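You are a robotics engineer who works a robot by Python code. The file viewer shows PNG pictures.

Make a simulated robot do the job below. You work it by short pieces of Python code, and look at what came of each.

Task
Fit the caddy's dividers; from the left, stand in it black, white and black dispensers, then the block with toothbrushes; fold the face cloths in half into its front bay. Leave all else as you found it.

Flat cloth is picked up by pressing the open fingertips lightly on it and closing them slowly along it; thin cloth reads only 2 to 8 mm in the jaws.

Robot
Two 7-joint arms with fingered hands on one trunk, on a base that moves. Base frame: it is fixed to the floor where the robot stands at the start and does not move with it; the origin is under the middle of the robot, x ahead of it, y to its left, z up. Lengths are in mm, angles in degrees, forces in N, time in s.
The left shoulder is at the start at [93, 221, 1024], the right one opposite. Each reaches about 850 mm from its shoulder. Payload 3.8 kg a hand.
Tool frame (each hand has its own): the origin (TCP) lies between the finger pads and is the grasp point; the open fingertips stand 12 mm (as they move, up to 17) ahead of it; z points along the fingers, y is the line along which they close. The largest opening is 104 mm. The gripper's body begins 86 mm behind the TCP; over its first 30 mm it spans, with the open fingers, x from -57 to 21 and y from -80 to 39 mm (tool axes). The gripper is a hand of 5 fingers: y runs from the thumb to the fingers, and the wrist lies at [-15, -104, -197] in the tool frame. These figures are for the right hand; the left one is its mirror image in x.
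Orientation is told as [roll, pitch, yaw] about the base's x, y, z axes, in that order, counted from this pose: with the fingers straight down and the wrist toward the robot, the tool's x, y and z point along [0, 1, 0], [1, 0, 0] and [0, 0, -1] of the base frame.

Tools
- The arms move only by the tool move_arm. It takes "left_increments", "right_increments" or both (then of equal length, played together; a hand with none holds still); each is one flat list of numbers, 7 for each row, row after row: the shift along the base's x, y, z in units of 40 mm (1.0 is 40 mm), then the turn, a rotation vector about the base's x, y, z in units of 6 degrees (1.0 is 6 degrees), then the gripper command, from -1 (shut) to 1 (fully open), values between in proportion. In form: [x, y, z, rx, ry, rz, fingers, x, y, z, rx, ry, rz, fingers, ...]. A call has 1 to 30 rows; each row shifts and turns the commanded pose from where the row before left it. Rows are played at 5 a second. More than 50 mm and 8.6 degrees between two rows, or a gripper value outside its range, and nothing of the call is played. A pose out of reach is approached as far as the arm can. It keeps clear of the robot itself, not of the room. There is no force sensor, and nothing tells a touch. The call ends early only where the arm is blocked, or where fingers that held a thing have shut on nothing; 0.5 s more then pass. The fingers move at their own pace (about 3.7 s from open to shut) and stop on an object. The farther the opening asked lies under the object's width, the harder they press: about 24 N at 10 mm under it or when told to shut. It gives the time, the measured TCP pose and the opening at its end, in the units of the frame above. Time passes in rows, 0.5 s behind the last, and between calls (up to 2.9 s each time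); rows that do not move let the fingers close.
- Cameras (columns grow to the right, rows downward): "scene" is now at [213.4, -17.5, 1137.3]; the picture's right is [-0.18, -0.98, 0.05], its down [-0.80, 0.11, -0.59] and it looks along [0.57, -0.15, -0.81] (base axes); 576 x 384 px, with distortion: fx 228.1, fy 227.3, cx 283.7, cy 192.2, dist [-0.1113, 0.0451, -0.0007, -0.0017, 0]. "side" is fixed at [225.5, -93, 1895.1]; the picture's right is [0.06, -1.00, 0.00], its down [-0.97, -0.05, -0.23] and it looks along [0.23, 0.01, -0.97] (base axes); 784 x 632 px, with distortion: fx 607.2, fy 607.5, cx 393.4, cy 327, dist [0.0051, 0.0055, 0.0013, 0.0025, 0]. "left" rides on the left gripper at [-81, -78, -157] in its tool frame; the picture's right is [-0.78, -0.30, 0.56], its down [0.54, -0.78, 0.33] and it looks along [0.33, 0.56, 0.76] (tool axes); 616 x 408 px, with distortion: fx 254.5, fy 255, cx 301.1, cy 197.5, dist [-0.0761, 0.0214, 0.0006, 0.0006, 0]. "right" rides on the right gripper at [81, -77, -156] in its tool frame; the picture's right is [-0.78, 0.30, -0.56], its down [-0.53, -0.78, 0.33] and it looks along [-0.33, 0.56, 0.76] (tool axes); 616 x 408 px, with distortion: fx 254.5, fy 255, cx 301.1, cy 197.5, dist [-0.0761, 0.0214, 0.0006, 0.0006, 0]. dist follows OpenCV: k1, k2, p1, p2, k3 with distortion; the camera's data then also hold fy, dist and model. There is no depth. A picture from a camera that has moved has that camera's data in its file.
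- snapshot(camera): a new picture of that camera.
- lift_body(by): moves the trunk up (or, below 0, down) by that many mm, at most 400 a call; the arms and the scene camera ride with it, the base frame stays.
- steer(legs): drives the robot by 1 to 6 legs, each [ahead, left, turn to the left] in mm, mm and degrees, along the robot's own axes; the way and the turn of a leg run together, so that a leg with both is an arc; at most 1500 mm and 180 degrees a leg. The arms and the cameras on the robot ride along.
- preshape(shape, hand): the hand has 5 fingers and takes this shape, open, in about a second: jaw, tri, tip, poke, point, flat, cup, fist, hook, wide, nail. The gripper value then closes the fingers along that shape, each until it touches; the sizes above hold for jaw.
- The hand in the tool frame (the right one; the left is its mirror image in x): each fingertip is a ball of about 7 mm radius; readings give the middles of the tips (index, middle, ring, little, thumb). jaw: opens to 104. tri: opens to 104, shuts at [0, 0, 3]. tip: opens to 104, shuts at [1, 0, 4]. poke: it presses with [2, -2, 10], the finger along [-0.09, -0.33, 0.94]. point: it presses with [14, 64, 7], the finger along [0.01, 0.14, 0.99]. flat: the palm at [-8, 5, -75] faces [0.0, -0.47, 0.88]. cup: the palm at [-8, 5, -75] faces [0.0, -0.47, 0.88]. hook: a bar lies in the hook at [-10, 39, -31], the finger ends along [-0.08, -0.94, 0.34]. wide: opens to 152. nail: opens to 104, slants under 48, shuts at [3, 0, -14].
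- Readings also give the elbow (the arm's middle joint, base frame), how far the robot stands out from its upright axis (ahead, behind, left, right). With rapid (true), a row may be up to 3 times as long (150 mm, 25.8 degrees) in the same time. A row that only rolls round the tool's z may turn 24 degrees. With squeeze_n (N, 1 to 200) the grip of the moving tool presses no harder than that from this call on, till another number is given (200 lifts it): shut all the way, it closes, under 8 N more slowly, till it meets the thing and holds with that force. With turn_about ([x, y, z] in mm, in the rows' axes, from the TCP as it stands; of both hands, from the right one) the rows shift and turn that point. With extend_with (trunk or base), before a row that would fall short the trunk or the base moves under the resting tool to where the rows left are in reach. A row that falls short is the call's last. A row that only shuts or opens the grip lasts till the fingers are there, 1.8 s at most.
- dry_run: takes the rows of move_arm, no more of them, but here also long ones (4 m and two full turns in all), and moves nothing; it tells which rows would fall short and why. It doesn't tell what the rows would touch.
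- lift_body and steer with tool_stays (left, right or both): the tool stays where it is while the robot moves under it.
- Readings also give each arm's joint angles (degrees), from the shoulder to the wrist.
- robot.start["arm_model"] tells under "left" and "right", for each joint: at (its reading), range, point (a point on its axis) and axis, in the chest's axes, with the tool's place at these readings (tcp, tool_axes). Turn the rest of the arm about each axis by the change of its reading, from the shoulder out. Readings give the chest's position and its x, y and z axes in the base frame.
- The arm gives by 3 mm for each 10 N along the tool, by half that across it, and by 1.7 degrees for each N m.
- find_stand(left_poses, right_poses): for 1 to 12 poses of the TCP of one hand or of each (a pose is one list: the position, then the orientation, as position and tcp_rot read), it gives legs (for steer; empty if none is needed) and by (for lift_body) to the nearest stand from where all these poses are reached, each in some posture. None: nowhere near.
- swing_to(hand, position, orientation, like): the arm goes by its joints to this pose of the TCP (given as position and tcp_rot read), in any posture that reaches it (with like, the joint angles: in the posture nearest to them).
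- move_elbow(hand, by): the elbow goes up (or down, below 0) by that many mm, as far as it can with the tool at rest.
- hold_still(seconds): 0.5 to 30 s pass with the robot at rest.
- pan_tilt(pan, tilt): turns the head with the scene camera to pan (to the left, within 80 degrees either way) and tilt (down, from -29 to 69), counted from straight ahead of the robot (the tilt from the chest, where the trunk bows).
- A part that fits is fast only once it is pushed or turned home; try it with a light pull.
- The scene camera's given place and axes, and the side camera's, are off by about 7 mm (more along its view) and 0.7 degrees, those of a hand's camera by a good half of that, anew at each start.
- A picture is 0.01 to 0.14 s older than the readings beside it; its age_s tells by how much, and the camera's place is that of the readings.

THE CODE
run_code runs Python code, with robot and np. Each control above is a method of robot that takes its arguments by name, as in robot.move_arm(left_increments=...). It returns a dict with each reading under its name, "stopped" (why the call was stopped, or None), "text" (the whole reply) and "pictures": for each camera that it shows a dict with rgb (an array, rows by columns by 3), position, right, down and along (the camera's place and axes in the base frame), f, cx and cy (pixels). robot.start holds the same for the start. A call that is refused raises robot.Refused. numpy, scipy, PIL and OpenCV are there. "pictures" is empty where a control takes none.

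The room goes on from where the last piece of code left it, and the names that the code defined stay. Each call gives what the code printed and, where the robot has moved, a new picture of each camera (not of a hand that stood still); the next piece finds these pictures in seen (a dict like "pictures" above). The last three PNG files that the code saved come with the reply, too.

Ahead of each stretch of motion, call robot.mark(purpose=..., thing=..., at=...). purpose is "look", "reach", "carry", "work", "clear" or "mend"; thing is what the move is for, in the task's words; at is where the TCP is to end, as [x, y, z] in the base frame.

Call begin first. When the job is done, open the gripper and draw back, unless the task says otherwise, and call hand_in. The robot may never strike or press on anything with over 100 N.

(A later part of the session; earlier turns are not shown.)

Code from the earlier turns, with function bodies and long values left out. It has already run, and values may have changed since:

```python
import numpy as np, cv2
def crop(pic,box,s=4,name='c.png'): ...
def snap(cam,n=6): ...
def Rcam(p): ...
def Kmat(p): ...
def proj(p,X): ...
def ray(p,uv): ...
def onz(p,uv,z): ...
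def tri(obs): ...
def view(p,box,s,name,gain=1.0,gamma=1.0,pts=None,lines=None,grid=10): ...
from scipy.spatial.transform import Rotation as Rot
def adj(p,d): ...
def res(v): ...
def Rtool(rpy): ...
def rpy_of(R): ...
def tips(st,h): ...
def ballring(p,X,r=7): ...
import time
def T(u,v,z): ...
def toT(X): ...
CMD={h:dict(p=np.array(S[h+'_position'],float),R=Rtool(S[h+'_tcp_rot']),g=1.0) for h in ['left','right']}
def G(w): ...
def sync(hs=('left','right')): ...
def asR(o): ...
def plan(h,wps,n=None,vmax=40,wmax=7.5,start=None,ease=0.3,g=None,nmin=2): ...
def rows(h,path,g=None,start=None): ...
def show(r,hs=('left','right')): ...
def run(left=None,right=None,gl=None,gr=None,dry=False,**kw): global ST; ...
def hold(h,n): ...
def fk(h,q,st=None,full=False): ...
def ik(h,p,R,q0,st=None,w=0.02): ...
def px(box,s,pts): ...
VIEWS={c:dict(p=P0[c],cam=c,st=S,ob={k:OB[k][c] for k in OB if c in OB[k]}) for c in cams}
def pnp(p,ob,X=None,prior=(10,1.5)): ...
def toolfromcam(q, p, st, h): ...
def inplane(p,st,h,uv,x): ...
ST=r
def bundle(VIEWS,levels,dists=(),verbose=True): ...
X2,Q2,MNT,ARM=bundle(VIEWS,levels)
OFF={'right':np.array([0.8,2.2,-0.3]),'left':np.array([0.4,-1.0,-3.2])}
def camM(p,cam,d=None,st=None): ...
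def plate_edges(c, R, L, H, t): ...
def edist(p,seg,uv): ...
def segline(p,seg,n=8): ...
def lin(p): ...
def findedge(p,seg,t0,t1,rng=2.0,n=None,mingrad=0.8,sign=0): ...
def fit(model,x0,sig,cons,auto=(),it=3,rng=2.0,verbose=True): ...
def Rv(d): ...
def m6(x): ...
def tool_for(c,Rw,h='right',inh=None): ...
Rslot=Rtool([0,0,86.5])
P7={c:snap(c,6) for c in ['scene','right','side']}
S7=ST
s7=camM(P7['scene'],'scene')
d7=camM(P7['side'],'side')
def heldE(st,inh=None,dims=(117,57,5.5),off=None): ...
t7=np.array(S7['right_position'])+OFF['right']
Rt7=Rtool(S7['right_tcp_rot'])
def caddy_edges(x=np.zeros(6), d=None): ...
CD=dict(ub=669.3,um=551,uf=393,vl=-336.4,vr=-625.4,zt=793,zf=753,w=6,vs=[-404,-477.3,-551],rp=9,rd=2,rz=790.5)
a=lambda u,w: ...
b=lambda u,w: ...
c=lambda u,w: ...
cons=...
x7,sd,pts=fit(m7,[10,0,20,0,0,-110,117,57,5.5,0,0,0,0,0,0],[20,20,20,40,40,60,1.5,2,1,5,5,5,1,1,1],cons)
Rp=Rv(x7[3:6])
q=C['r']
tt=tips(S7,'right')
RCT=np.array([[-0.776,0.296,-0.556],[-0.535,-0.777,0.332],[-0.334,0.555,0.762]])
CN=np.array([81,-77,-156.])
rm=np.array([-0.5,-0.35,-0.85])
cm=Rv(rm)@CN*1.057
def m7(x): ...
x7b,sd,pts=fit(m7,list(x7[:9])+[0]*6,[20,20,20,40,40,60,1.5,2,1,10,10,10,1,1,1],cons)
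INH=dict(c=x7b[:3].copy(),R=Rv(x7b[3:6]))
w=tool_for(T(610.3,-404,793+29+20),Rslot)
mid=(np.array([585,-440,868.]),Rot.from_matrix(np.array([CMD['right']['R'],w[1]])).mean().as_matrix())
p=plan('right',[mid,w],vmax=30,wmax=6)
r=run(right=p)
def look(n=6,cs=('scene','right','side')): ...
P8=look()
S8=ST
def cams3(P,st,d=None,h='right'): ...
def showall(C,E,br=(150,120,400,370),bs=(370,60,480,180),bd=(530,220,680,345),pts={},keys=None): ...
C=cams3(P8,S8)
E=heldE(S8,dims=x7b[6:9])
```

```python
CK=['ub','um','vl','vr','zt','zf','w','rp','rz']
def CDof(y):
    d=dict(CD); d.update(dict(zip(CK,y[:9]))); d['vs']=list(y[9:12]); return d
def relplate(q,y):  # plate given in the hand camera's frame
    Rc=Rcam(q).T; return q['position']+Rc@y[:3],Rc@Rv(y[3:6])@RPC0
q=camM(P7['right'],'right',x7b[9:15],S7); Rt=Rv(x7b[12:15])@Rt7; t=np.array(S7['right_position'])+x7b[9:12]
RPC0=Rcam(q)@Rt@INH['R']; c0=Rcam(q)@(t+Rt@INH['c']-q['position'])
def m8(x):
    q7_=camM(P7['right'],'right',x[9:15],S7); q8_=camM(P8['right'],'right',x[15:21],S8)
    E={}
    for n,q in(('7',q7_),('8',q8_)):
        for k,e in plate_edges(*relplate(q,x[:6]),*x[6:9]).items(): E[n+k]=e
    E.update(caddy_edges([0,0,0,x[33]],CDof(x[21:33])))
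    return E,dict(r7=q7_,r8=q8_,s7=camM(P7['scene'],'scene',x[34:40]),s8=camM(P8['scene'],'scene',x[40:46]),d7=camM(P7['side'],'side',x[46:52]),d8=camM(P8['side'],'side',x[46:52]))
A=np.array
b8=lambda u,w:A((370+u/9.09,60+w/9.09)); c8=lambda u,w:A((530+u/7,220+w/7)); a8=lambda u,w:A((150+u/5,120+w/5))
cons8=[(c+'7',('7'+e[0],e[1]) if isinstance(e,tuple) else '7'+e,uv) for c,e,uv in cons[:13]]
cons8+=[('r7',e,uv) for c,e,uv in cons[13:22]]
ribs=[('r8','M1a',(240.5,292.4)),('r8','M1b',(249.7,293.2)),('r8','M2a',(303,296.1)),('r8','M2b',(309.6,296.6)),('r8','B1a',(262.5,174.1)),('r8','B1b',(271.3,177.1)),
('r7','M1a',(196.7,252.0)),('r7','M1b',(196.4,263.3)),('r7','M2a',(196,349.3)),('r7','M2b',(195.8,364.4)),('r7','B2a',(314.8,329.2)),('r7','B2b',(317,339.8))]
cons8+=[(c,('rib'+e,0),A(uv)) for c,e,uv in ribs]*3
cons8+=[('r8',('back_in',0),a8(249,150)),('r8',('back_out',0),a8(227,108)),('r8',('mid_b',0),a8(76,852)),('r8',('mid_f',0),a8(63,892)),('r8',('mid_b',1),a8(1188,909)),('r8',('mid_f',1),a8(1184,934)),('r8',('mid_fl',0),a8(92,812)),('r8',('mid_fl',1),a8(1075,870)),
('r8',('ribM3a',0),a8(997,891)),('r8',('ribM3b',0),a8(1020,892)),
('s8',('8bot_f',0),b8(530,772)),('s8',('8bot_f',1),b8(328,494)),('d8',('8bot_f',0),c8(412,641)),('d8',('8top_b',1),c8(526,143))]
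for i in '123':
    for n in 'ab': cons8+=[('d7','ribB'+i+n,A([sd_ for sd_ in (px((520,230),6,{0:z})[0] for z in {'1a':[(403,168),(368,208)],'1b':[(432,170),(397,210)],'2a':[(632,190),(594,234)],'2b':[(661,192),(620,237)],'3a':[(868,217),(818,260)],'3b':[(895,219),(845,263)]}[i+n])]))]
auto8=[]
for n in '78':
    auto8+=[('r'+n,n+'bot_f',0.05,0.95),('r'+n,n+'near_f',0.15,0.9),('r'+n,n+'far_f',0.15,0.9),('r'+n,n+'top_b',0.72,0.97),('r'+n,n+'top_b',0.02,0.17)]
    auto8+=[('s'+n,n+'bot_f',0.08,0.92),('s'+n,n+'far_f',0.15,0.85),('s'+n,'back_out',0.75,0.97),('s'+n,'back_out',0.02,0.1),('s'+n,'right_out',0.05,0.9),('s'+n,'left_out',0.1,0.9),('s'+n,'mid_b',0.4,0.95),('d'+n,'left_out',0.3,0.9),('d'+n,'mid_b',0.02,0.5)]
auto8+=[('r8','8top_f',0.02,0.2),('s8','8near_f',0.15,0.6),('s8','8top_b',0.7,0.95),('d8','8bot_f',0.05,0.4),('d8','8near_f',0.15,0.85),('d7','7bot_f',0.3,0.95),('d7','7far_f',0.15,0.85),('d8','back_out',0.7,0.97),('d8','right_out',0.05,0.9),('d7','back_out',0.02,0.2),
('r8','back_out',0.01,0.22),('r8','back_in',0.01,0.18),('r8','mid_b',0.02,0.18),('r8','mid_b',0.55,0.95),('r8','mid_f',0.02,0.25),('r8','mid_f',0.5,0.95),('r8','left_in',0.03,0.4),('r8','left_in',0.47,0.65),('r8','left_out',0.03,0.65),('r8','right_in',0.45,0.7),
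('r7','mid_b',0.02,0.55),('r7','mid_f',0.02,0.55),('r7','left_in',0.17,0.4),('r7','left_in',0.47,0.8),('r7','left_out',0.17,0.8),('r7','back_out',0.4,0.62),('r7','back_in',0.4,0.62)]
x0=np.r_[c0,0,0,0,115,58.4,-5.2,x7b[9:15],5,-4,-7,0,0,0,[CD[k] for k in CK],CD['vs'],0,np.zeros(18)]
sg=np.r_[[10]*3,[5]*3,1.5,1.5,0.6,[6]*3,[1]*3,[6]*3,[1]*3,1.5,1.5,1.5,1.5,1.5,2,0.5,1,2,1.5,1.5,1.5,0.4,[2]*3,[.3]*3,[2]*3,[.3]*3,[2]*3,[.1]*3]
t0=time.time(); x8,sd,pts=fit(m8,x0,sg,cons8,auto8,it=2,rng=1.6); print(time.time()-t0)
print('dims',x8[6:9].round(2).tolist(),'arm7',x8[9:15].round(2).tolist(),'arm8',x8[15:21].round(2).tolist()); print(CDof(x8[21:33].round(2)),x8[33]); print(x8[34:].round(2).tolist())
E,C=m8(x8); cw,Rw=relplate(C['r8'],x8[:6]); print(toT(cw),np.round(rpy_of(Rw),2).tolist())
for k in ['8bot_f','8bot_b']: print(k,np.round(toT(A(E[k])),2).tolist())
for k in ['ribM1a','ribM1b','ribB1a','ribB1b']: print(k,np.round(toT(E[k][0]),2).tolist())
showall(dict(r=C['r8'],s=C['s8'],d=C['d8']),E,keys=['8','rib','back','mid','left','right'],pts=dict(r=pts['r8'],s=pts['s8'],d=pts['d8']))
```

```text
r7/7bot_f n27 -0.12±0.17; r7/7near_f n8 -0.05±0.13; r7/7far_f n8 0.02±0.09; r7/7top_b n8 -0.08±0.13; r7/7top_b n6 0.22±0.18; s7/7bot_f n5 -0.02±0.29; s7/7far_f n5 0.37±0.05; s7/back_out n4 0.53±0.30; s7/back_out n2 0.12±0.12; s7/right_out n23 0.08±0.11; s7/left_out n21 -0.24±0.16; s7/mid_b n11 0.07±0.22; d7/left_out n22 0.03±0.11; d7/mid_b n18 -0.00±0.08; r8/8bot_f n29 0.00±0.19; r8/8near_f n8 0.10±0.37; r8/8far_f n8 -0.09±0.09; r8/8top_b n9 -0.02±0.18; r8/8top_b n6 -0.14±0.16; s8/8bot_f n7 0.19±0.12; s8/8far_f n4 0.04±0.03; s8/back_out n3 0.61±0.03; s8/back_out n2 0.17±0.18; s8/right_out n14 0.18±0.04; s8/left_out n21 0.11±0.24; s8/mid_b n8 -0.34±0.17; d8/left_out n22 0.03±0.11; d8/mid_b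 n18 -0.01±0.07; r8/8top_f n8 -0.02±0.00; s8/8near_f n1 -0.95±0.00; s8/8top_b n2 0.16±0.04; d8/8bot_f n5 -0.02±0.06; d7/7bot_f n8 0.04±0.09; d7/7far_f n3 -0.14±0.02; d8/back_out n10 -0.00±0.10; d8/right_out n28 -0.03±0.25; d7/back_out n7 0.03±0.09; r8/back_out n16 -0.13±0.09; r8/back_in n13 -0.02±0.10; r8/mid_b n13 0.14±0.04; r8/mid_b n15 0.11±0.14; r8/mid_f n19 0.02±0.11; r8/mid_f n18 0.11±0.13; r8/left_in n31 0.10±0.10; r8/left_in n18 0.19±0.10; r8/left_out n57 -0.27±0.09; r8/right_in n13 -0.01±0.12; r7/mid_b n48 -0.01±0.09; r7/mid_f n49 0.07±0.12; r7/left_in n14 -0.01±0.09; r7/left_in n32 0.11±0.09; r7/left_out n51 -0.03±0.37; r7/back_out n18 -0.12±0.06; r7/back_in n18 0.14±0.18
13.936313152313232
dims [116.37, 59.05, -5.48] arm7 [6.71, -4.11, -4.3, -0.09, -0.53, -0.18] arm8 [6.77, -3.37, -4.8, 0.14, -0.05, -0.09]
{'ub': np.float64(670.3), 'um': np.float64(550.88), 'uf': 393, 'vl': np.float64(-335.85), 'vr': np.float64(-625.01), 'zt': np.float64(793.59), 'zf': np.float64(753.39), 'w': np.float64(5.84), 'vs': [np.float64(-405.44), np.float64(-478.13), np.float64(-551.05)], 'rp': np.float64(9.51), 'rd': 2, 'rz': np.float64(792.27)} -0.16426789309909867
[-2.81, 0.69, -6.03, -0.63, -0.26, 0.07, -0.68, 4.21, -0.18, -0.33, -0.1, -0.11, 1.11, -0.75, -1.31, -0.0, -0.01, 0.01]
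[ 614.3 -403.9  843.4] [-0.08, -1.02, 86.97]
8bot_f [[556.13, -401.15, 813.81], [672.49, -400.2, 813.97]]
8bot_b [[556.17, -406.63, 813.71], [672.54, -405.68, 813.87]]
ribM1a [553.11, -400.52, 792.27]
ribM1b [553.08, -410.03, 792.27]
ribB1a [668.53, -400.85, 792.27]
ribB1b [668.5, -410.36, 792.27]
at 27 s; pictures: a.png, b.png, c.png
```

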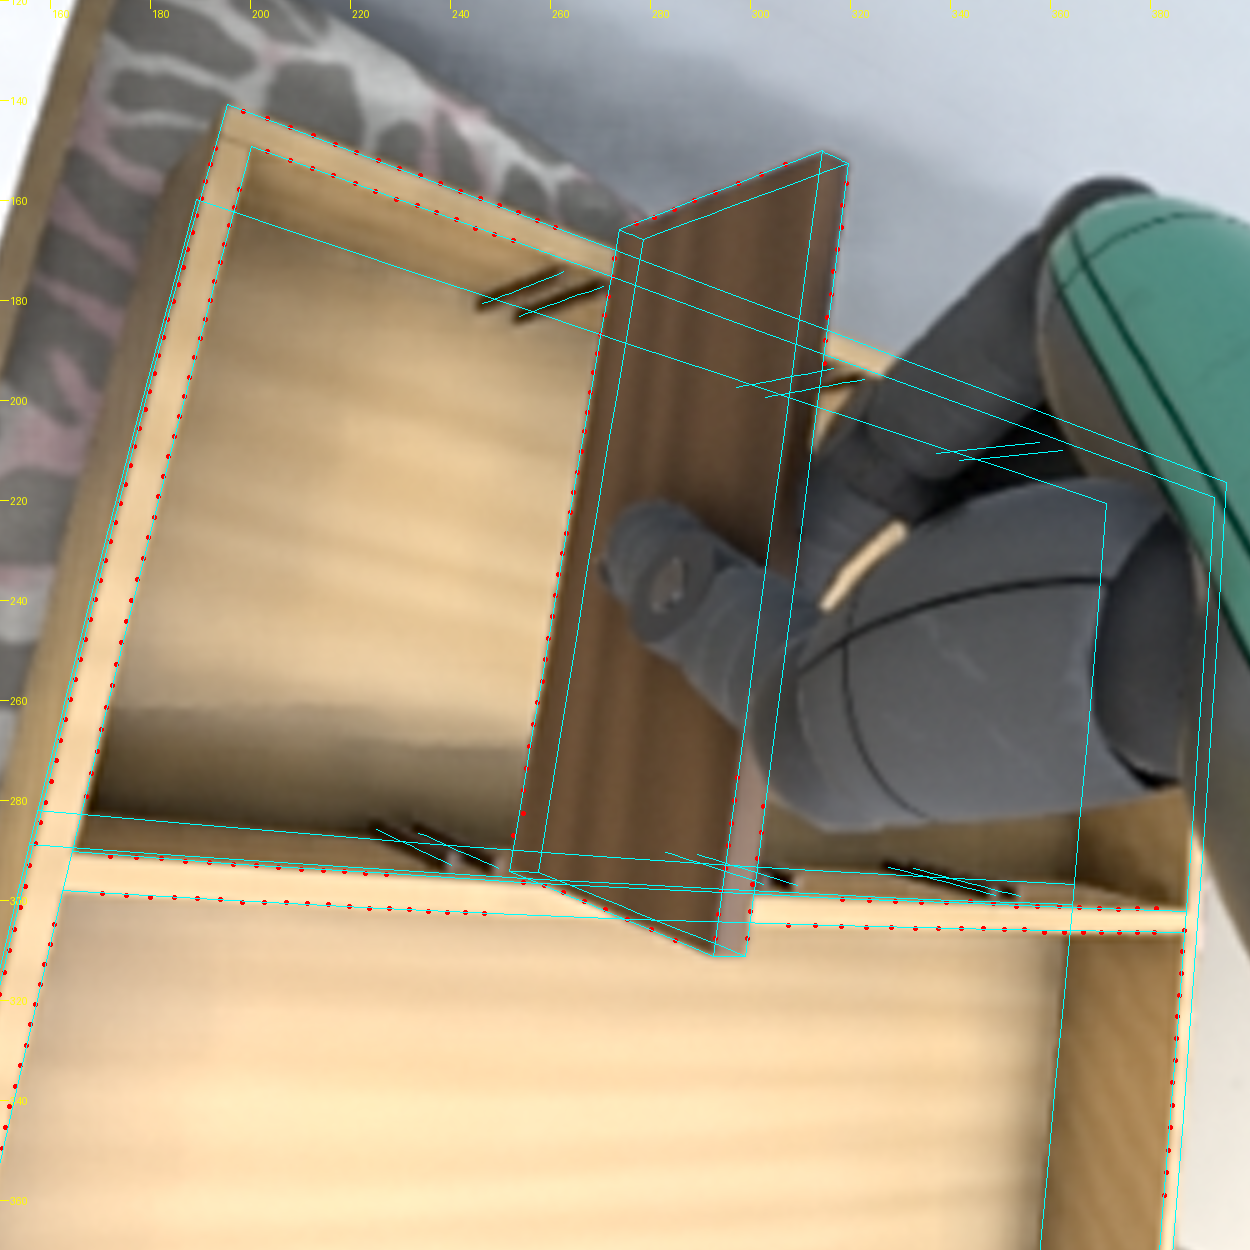

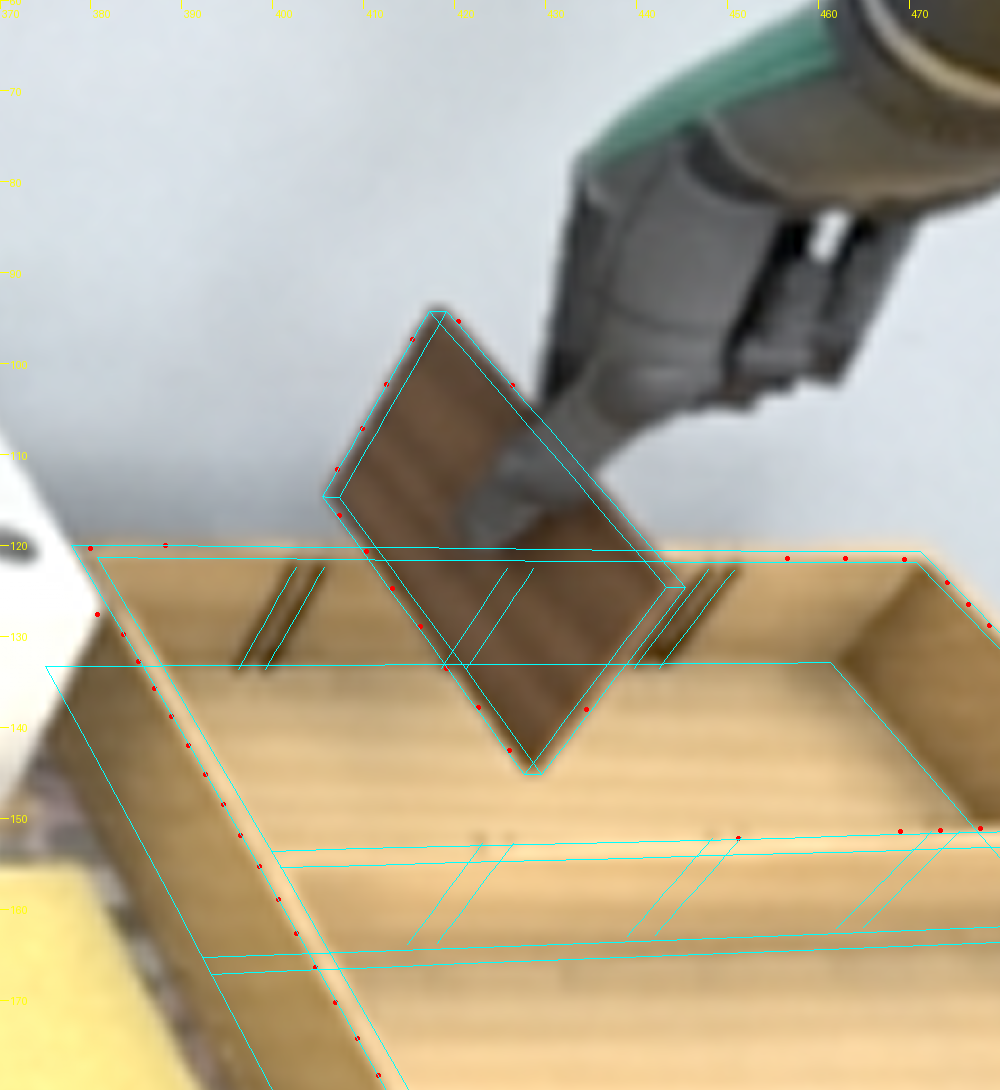

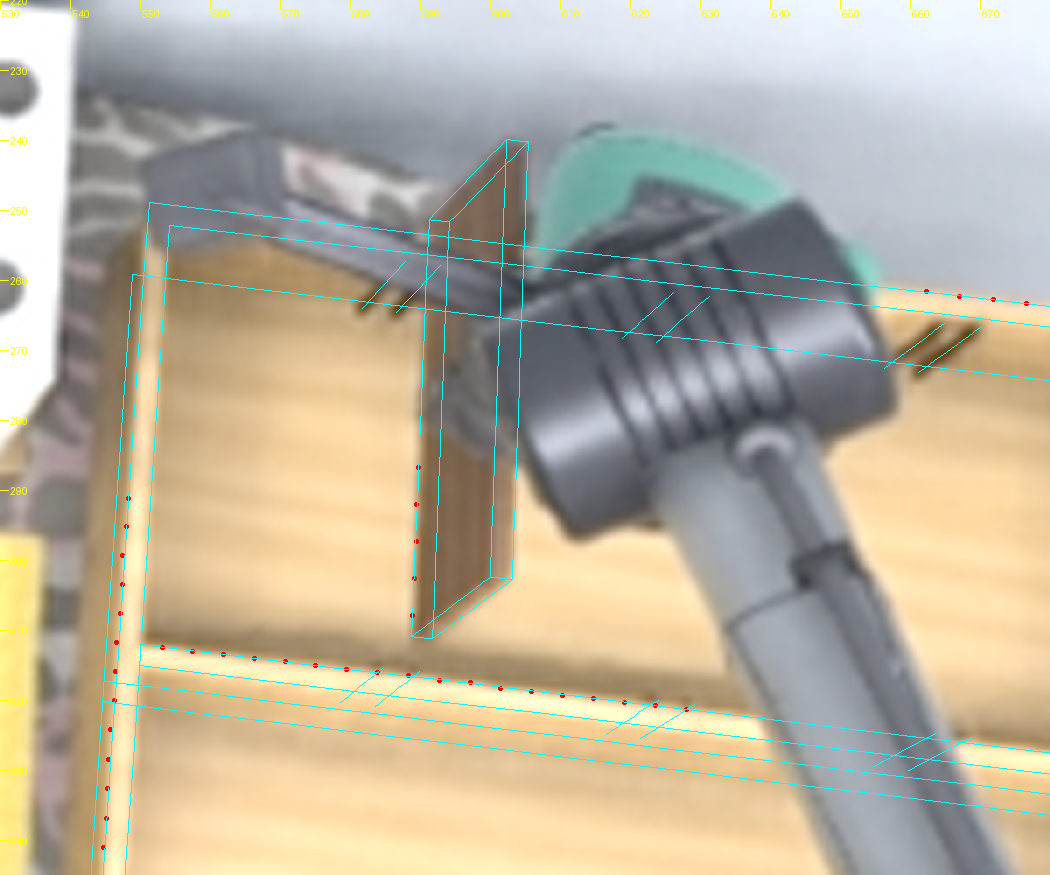

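```python
CD=CDof(x8[21:33]); CYAW=x8[33]; CE=caddy_edges([0,0,0,CYAW],CD); DIMS=np.array([x8[6],x8[7],x8[8]])
def slot(i): return np.mean([CE['rib%s%d%s'%(e,i,n)][0] for e in 'MB' for n in 'ab'],0)*[1,1,0]
Rslot=Rtool([0,0,86.5+CYAW])
def corrected(cw,Rw,ct,Rt_,h='right',off=None):
    off=OFF[h] if off is None else off
    D=Rt_@Rw.T; return (ct+D@(CMD[h]['p']+off-cw)-off, D@CMD[h]['R'])
OFF['right']=x8[15:18].copy(); ARMD=x8[15:21].copy(); SCD=x8[40:46].copy(); SDD=x8[46:52].copy(); PC=x8[:6].copy()
w=corrected(cw,Rw,slot(1)+[0,0,CD['zt']+3+DIMS[1]/2],Rslot)
r=run(right=plan('right',[w],n=5))
P9=look(); S9=ST
def m9(x,P=None,st=None):
    q=camM(P['right'],'right',x[6:12],st)
    E=plate_edges(*relplate(q,x[:6]),*DIMS); E.update(CE)
    return E,dict(r=q,s=camM(P['scene'],'scene',x[12:18]),d=camM(P['side'],'side',SDD))
auto9=[(c[0],e[1:] if e[0]=='8' else e,t0_,t1_) for c,e,t0_,t1_ in auto8 if c in('r8','s8','d8')]
x9,sd,pts=fit(lambda x:m9(x,P9,S9),np.r_[PC,ARMD,SCD],[.5]*3+[.3]*3+[2]*3+[.4]*3+[1]*3+[.2]*3,[],auto9,it=3,rng=2)
E,C=m9(x9,P9,S9); cw,Rw=relplate(C['r'],x9[:6]); print(toT(cw),np.round(rpy_of(Rw),2).tolist(),(x9[:6]-PC).round(2).tolist(),x9[6:12].round(2).tolist())
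for k in ['bot_f','bot_b']: print(k,np.round(toT(A(E[k])),2).tolist())
for k in ['ribM1a','ribM1b','ribB1a','ribB1b']: print(k,np.round(toT(E[k][0]),2).tolist())
ks=['bot_f','near_bot','far_bot','ribM1','ribB1']
L=[segline(C['r'],e,12) for k,e in E.items() if any(k.startswith(z) for z in ks)]
view(C['r'],(245,140,325,200),14,'a.png',2.0,0.75,grid=5,lines=L)
view(C['r'],(220,270,300,320),14,'b.png',2.0,0.75,grid=5,lines=L)
view(C['s'],(385,90,455,165),13,'c.png',2.0,0.75,grid=5)
```

```text
t 27.9 stopped None base [1.1, 1.5, -0.1] chest [55.4, -0.1, 1035.4]
right [563.5, -447.3, 841.7] [-9.0, 10.3, -25.4] w 1.6 err [-0.5 -0.1 -0.7] q [-12.1, 123.9, 14.3, 97.3, 90.6, -56.1, 49.7] elb [201.1, -459.1, 1157.1]
r/bot_f n29 0.00±0.14; r/near_f n8 0.09±0.05; r/far_f n8 -0.13±0.10; r/top_b n9 -0.12±0.51; r/top_b n6 -0.06±0.09; s/bot_f n7 0.20±0.08; s/far_f n3 0.67±0.01; s/back_out n4 0.01±0.20; s/back_out n2 0.03±0.49; s/right_out n24 0.06±0.05; s/left_out n20 0.10±0.08; s/mid_b n10 0.66±0.85; d/left_out n22 -0.00±0.11; d/mid_b n18 0.00±0.08; r/top_f n8 0.00±0.08; s/near_f n2 -0.32±0.05; s/top_b n2 0.22±0.05; d/bot_f n5 -0.11±0.15; d/near_f n1 -0.13±0.00; d/back_out n10 0.00±0.09; d/right_out n29 0.00±0.25; r/back_out n17 -0.12±0.13; r/back_in n13 0.00±0.13; r/mid_b n14 0.11±0.07; r/mid_b n15 0.00±0.17; r/mid_f n20 -0.00±0.15; r/mid_f n18 0.00±0.11; r/left_in n33 0.11±0.12; r/left_in n19 0.18±0.09; r/left_out n62 -0.30±0.10; r/right_in n13 -0.00±0.32
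[ 610.4 -405.8  825.3] [0.16, -0.11, 86.41] [0.05, -0.1, -0.07, 0.06, -0.01, 0.08] [7.06, -3.47, -5.02, 0.15, 0.08, -0.13]
bot_f [[552.17, -402.94, 795.93], [668.54, -403.12, 795.61]]
bot_b [[552.16, -408.42, 795.92], [668.53, -408.59, 795.6]]
ribM1a [553.11, -400.52, 792.27]
ribM1b [553.08, -410.03, 792.27]
ribB1a [668.53, -400.85, 792.27]
ribB1b [668.5, -410.36, 792.27]
at 28 s; pictures: scene, right, side, a.png, b.png, c.png
```

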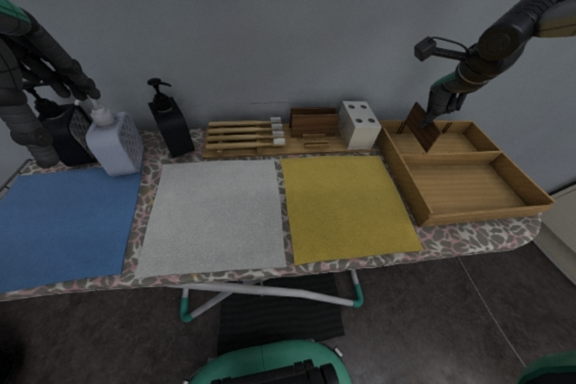

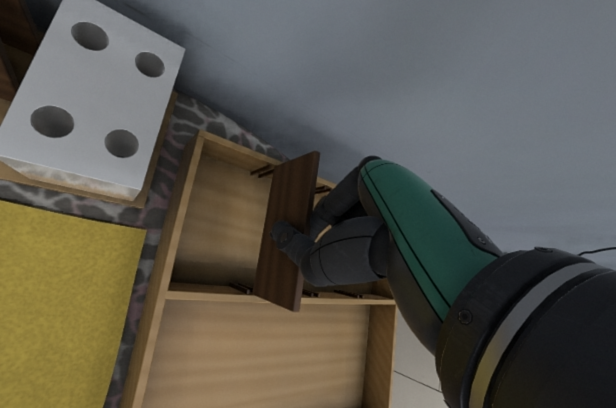

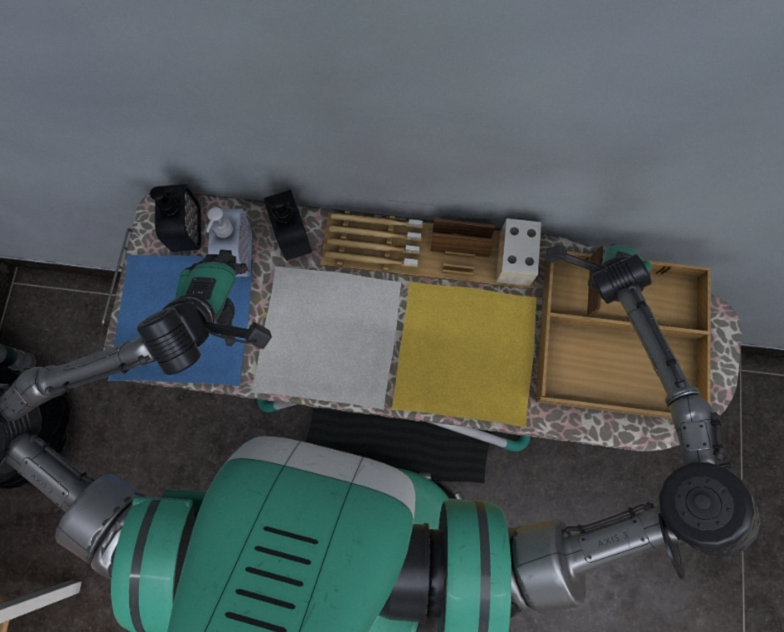

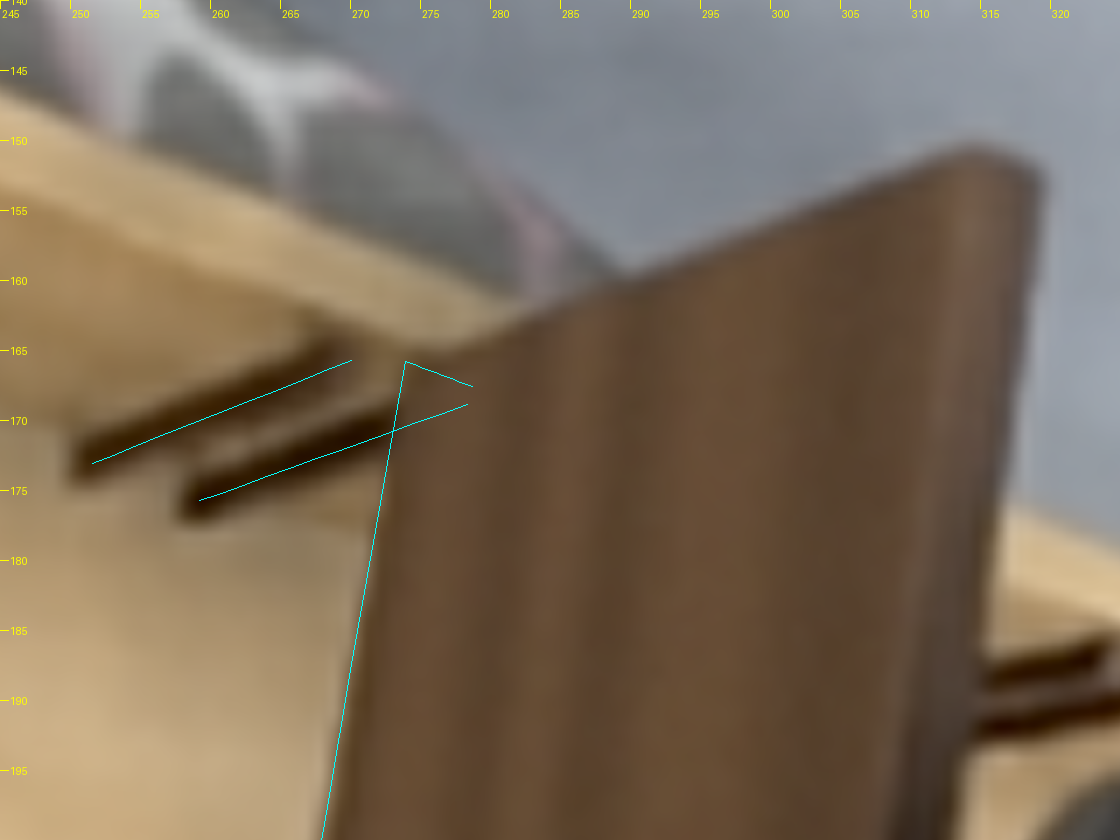

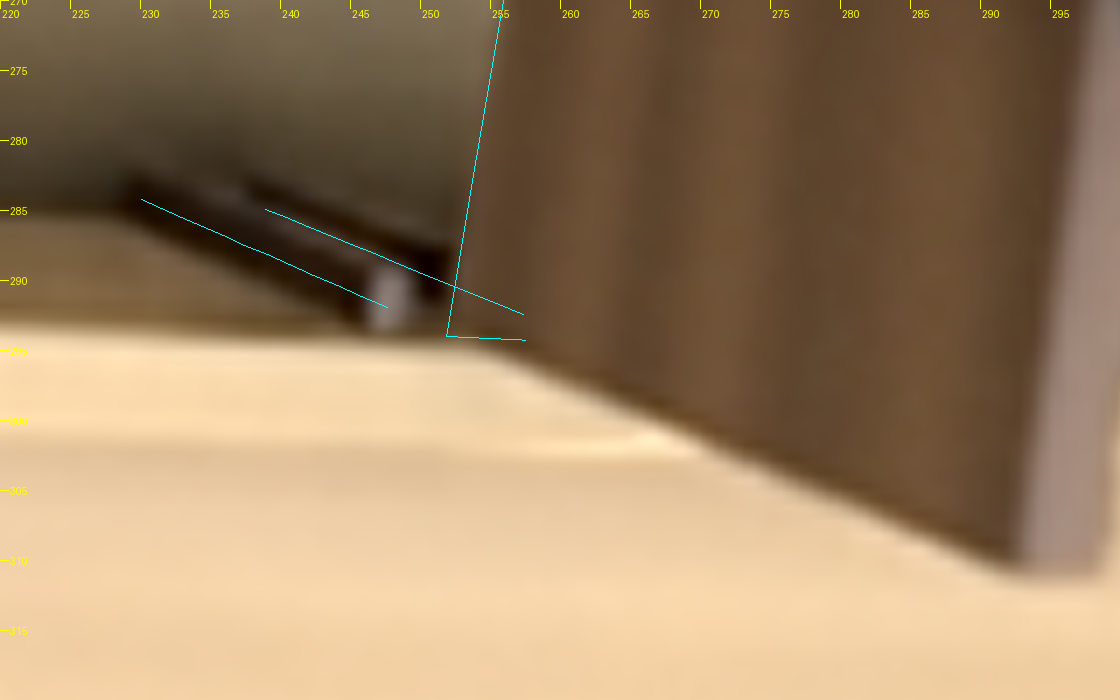

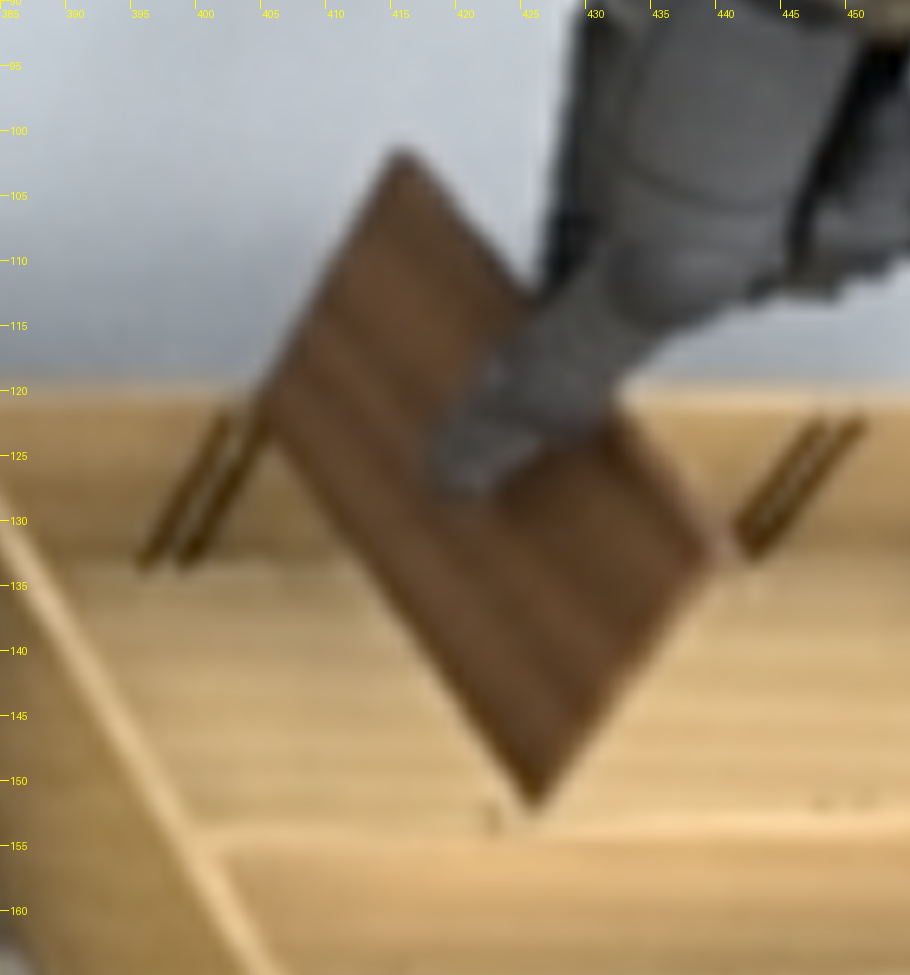

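```python
robot.mark(purpose='work',thing='divider into the left slot',at=list(CMD['right']['p']-[0,0,43]))
c=CMD['right']['p']+T(0.3,0.3,0)
r=run(right=plan('right',[(c-[0,0,2],None),(c-[0,0,14],None)],n=5))
print(r['right_fingertips'])
P10=look(4); S10=ST
x10,sd,pts=fit(lambda x:m9(x,P10,S10),x9,[1]*3+[.6]*3+[2]*3+[.4]*3+[1]*3+[.2]*3,[],auto9,it=3,rng=2,verbose=False)
E,C=m9(x10,P10,S10); cw,Rw=relplate(C['r'],x10[:6]); print(toT(cw),np.round(rpy_of(Rw),2).tolist(),(x10[:6]-PC).round(2).tolist(),x10[6:12].round(2).tolist())
view(C['r'],(200,130,340,330),6,'a.png',2.0,0.75,grid=10,lines=[segline(C['r'],e,12) for k,e in E.items() if k.startswith('near') or k.startswith('far') or k=='bot_f'])
```

```text
t 29.2 stopped None base [1.1, 1.5, -0.1] chest [55.4, -0.2, 1035.4]
right [564.6, -447.0, 827.9] [-9.0, 10.3, -25.3] w 1.6 err [ 0.3 -0.1 -0.5] q [-14.1, 124.0, 14.3, 97.2, 89.5, -54.5, 50.9] elb [205.0, -459.0, 1154.2]
[[3.0, -2.0, 1.0], [-9.0, -3.2, -58.9], [-25.3, -3.8, -65.6], [-36.7, -6.2, -70.3], [20.5, 0.6, -3.7]]
[ 611.6 -405.9  811. ] [-0.16, -0.03, 86.76] [0.01, -0.02, 0.13, 0.51, 0.11, 0.01] [7.21, -3.53, -5.18, 0.17, 0.11, -0.13]
at 29 s; pictures: scene, right, side, a.png
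```

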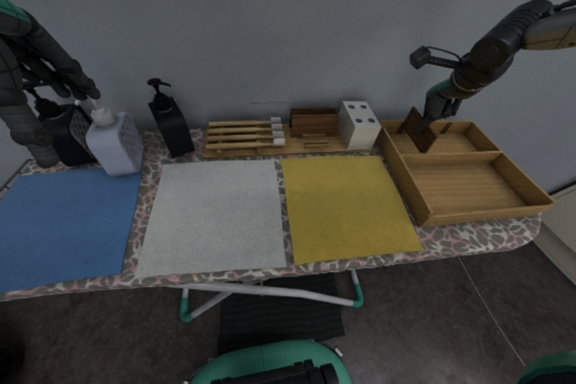

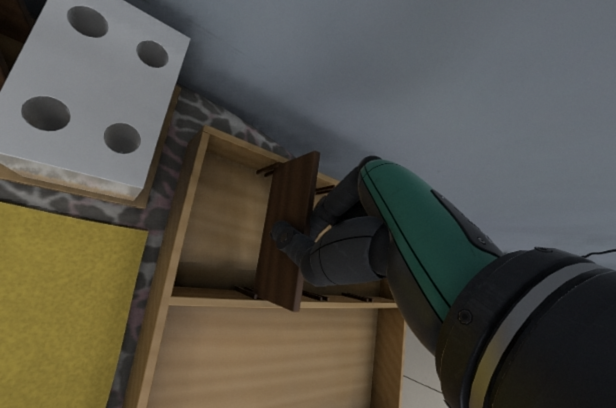

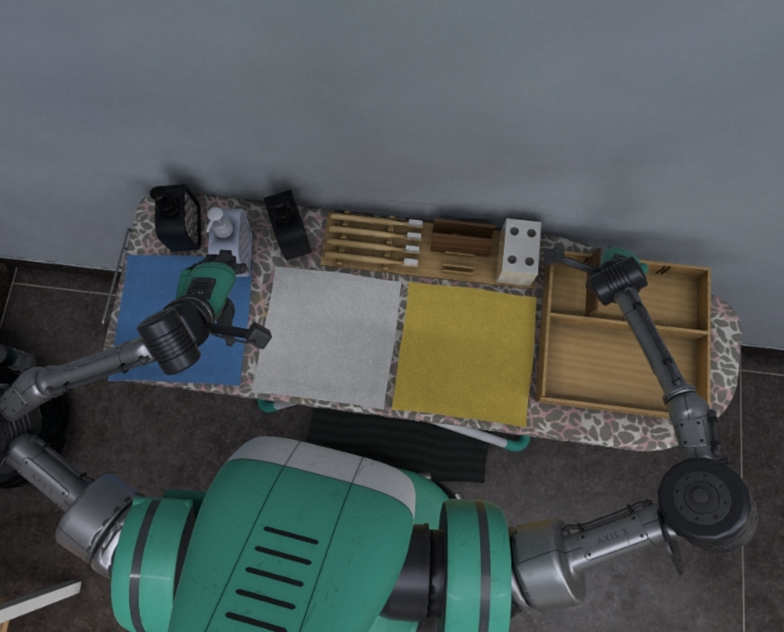

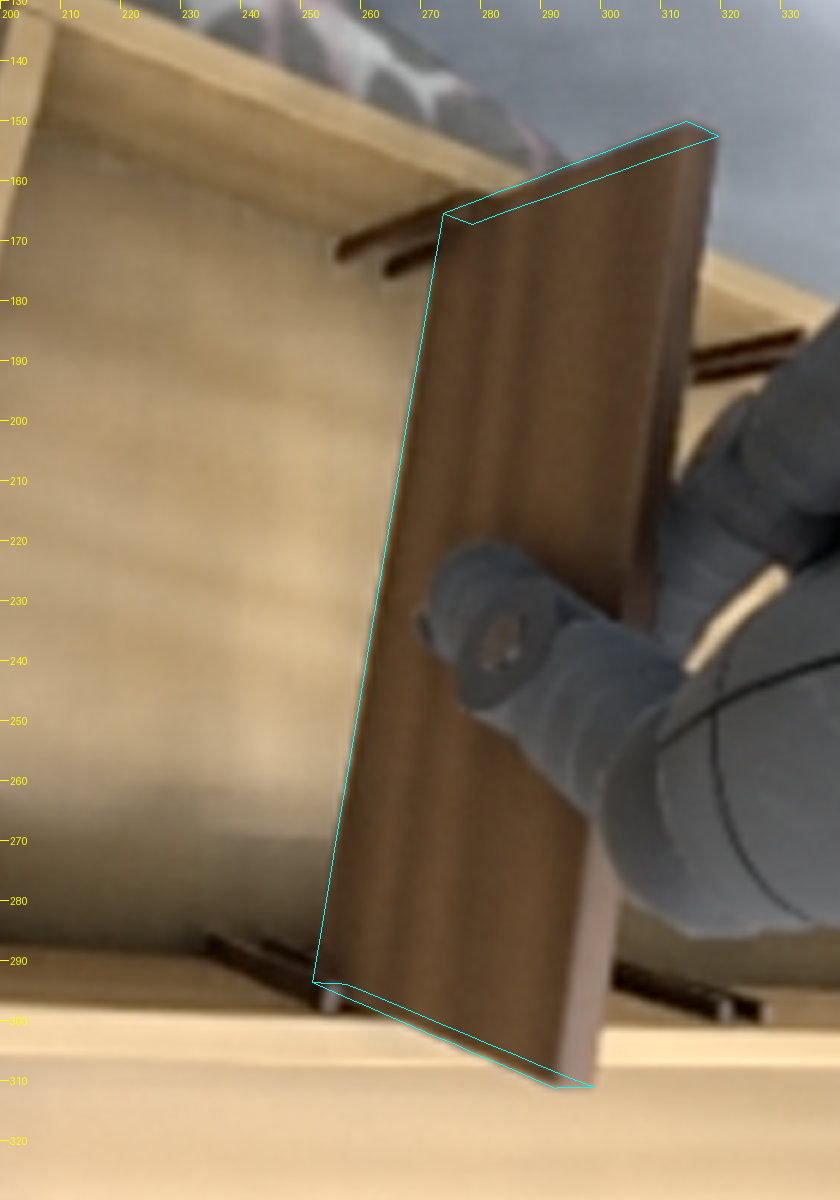

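```python
c=CMD['right']['p']+T(-0.6,0.3,0)
r=run(right=plan('right',[(c-[0,0,31],None)],n=6))
print(r['right_fingertips'])
P11=look(4); S11=ST
x11,sd,pts=fit(lambda x:m9(x,P11,S11),x10,[2]*3+[1]*3+[2]*3+[.4]*3+[1]*3+[.2]*3,[],auto9,it=3,rng=2.5,verbose=True)
E,C=m9(x11,P11,S11); cw,Rw=relplate(C['r'],x11[:6]); print(toT(cw),np.round(rpy_of(Rw),2).tolist(),(x11[:6]-PC).round(2).tolist(),x11[6:12].round(2).tolist())
view(C['r'],(200,130,340,330),6,'a.png',2.0,0.75,grid=10,lines=[segline(C['r'],e,12) for k,e in E.items() if k.startswith('near') or k.startswith('far') or k=='bot_f'])
```

```text
t 30.6 stopped None base [1.1, 1.5, -0.1] chest [55.1, -0.1, 1035.5]
right [563.5, -446.4, 799.1] [-8.9, 10.2, -25.3] w 1.7 err [-0.2  0.1  1.7] q [-17.8, 124.0, 13.9, 97.5, 86.7, -51.1, 54.0] elb [214.2, -459.0, 1146.8]
[[3.0, -2.0, 1.0], [-9.0, -3.2, -58.9], [-25.3, -3.8, -65.6], [-36.7, -6.2, -70.3], [20.5, 0.6, -3.7]]
r/bot_f n29 0.00±0.20; r/near_f n2 0.19±0.72; r/far_f n6 0.04±0.41; r/top_b n9 -0.02±0.10; r/top_b n6 -0.00±0.08; s/bot_f n7 0.21±0.35; s/far_f n1 0.84±0.00; s/back_out n4 -0.24±0.19; s/back_out n2 -0.40±0.71; s/right_out n24 0.04±0.07; s/left_out n20 0.09±0.12; s/mid_b n7 0.34±0.60; d/left_out n22 0.06±0.11; d/mid_b n15 0.00±0.09; r/top_f n8 -0.00±0.08; s/near_f n2 -0.00±0.07; s/top_b n2 -0.01±0.09; d/bot_f n4 0.06±0.26; d/near_f n1 -0.14±0.00; d/back_out n10 0.00±0.10; d/right_out n28 0.00±0.24; r/back_out n19 0.00±0.24; r/back_in n15 -0.00±0.06; r/mid_b n17 0.10±0.10; r/mid_b n10 -0.02±0.33; r/mid_f n23 -0.11±0.12; r/mid_f n14 -0.02±0.40; r/left_in n40 0.23±0.14; r/left_in n19 0.09±0.07; r/left_out n73 -0.32±0.17; r/right_in n13 0.10±0.38
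[ 610.4 -404.6  782.9] [-0.29, 0.07, 86.89] [0.09, 0.06, -1.3, 0.63, 0.34, -0.05] [7.21, -3.38, -5.8, 0.27, 0.16, -0.14]
at 31 s; pictures: scene, right, side, a.png
```

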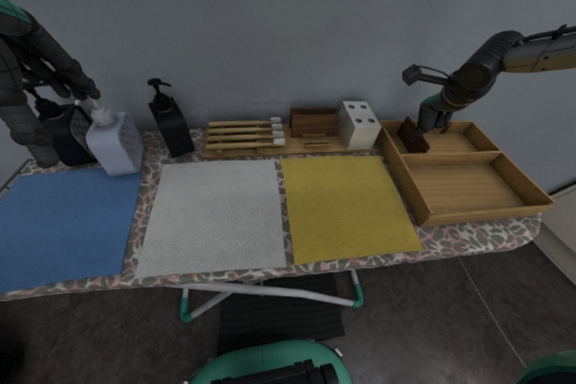

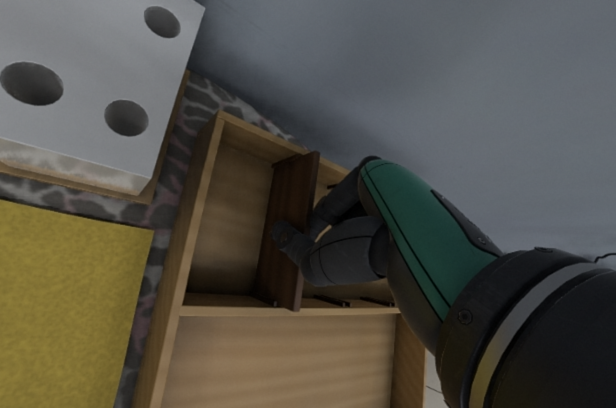

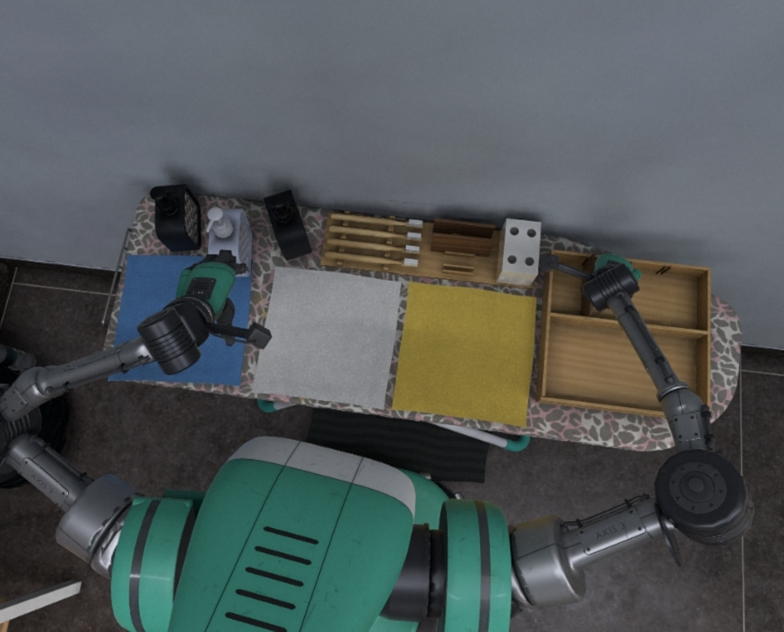

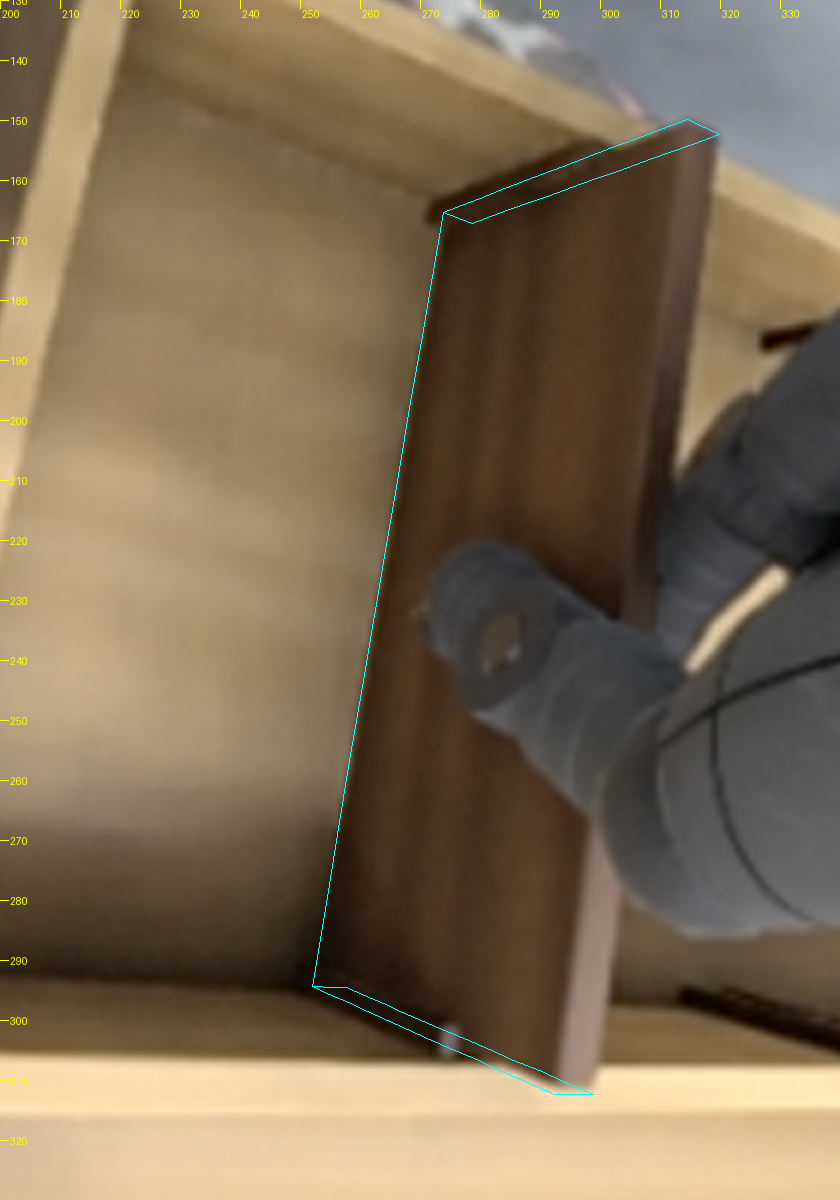

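```python
c=CMD['right']['p'].copy(); Rg=CMD['right']['R']
r=run(right=[(c-[0,0,2],Rg),(c-[0,0,3.5],Rg),(c-[0,0,3.5],Rg),(c+[0,0,1],Rg),(c+[0,0,5.5],Rg)])
print(r['right_fingertips'])
P12=look(4); S12=ST
x12,sd,pts=fit(lambda x:m9(x,P12,S12),x10,[2]*3+[1]*3+[2]*3+[.4]*3+[1]*3+[.2]*3,[],auto9,it=3,rng=2.5,verbose=False)
E,C=m9(x12,P12,S12); cw,Rw=relplate(C['r'],x12[:6]); print(toT(cw),np.round(rpy_of(Rw),2).tolist(),(x12[:6]-PC).round(2).tolist(),x12[6:12].round(2).tolist())
view(C['r'],(200,130,340,330),6,'a.png',2.0,0.75,grid=10,lines=[segline(C['r'],e,12) for k,e in E.items() if k.startswith('near') or k.startswith('far') or k=='bot_f'])
```

```text
t 32.0 stopped None base [1.2, 1.5, -0.1] chest [55.3, -0.2, 1035.4]
right [564.1, -446.4, 802.6] [-8.9, 10.1, -25.7] w 1.6 err [ 0.4  0.1 -0.3] q [-17.3, 124.1, 14.1, 97.6, 86.9, -51.7, 54.2] elb [213.2, -458.9, 1147.2]
[[3.0, -2.0, 1.0], [-9.0, -3.2, -58.9], [-25.3, -3.8, -65.6], [-36.7, -6.2, -70.3], [20.5, 0.6, -3.7]]
[ 611.7 -404.6  785.9] [-2.82, -0.09, 88.45] [0.04, -0.76, -0.61, 3.8, 0.48, -0.2] [7.09, -3.36, -5.5, 0.21, 0.16, -0.15]
at 32 s; pictures: scene, right, side, a.png
```

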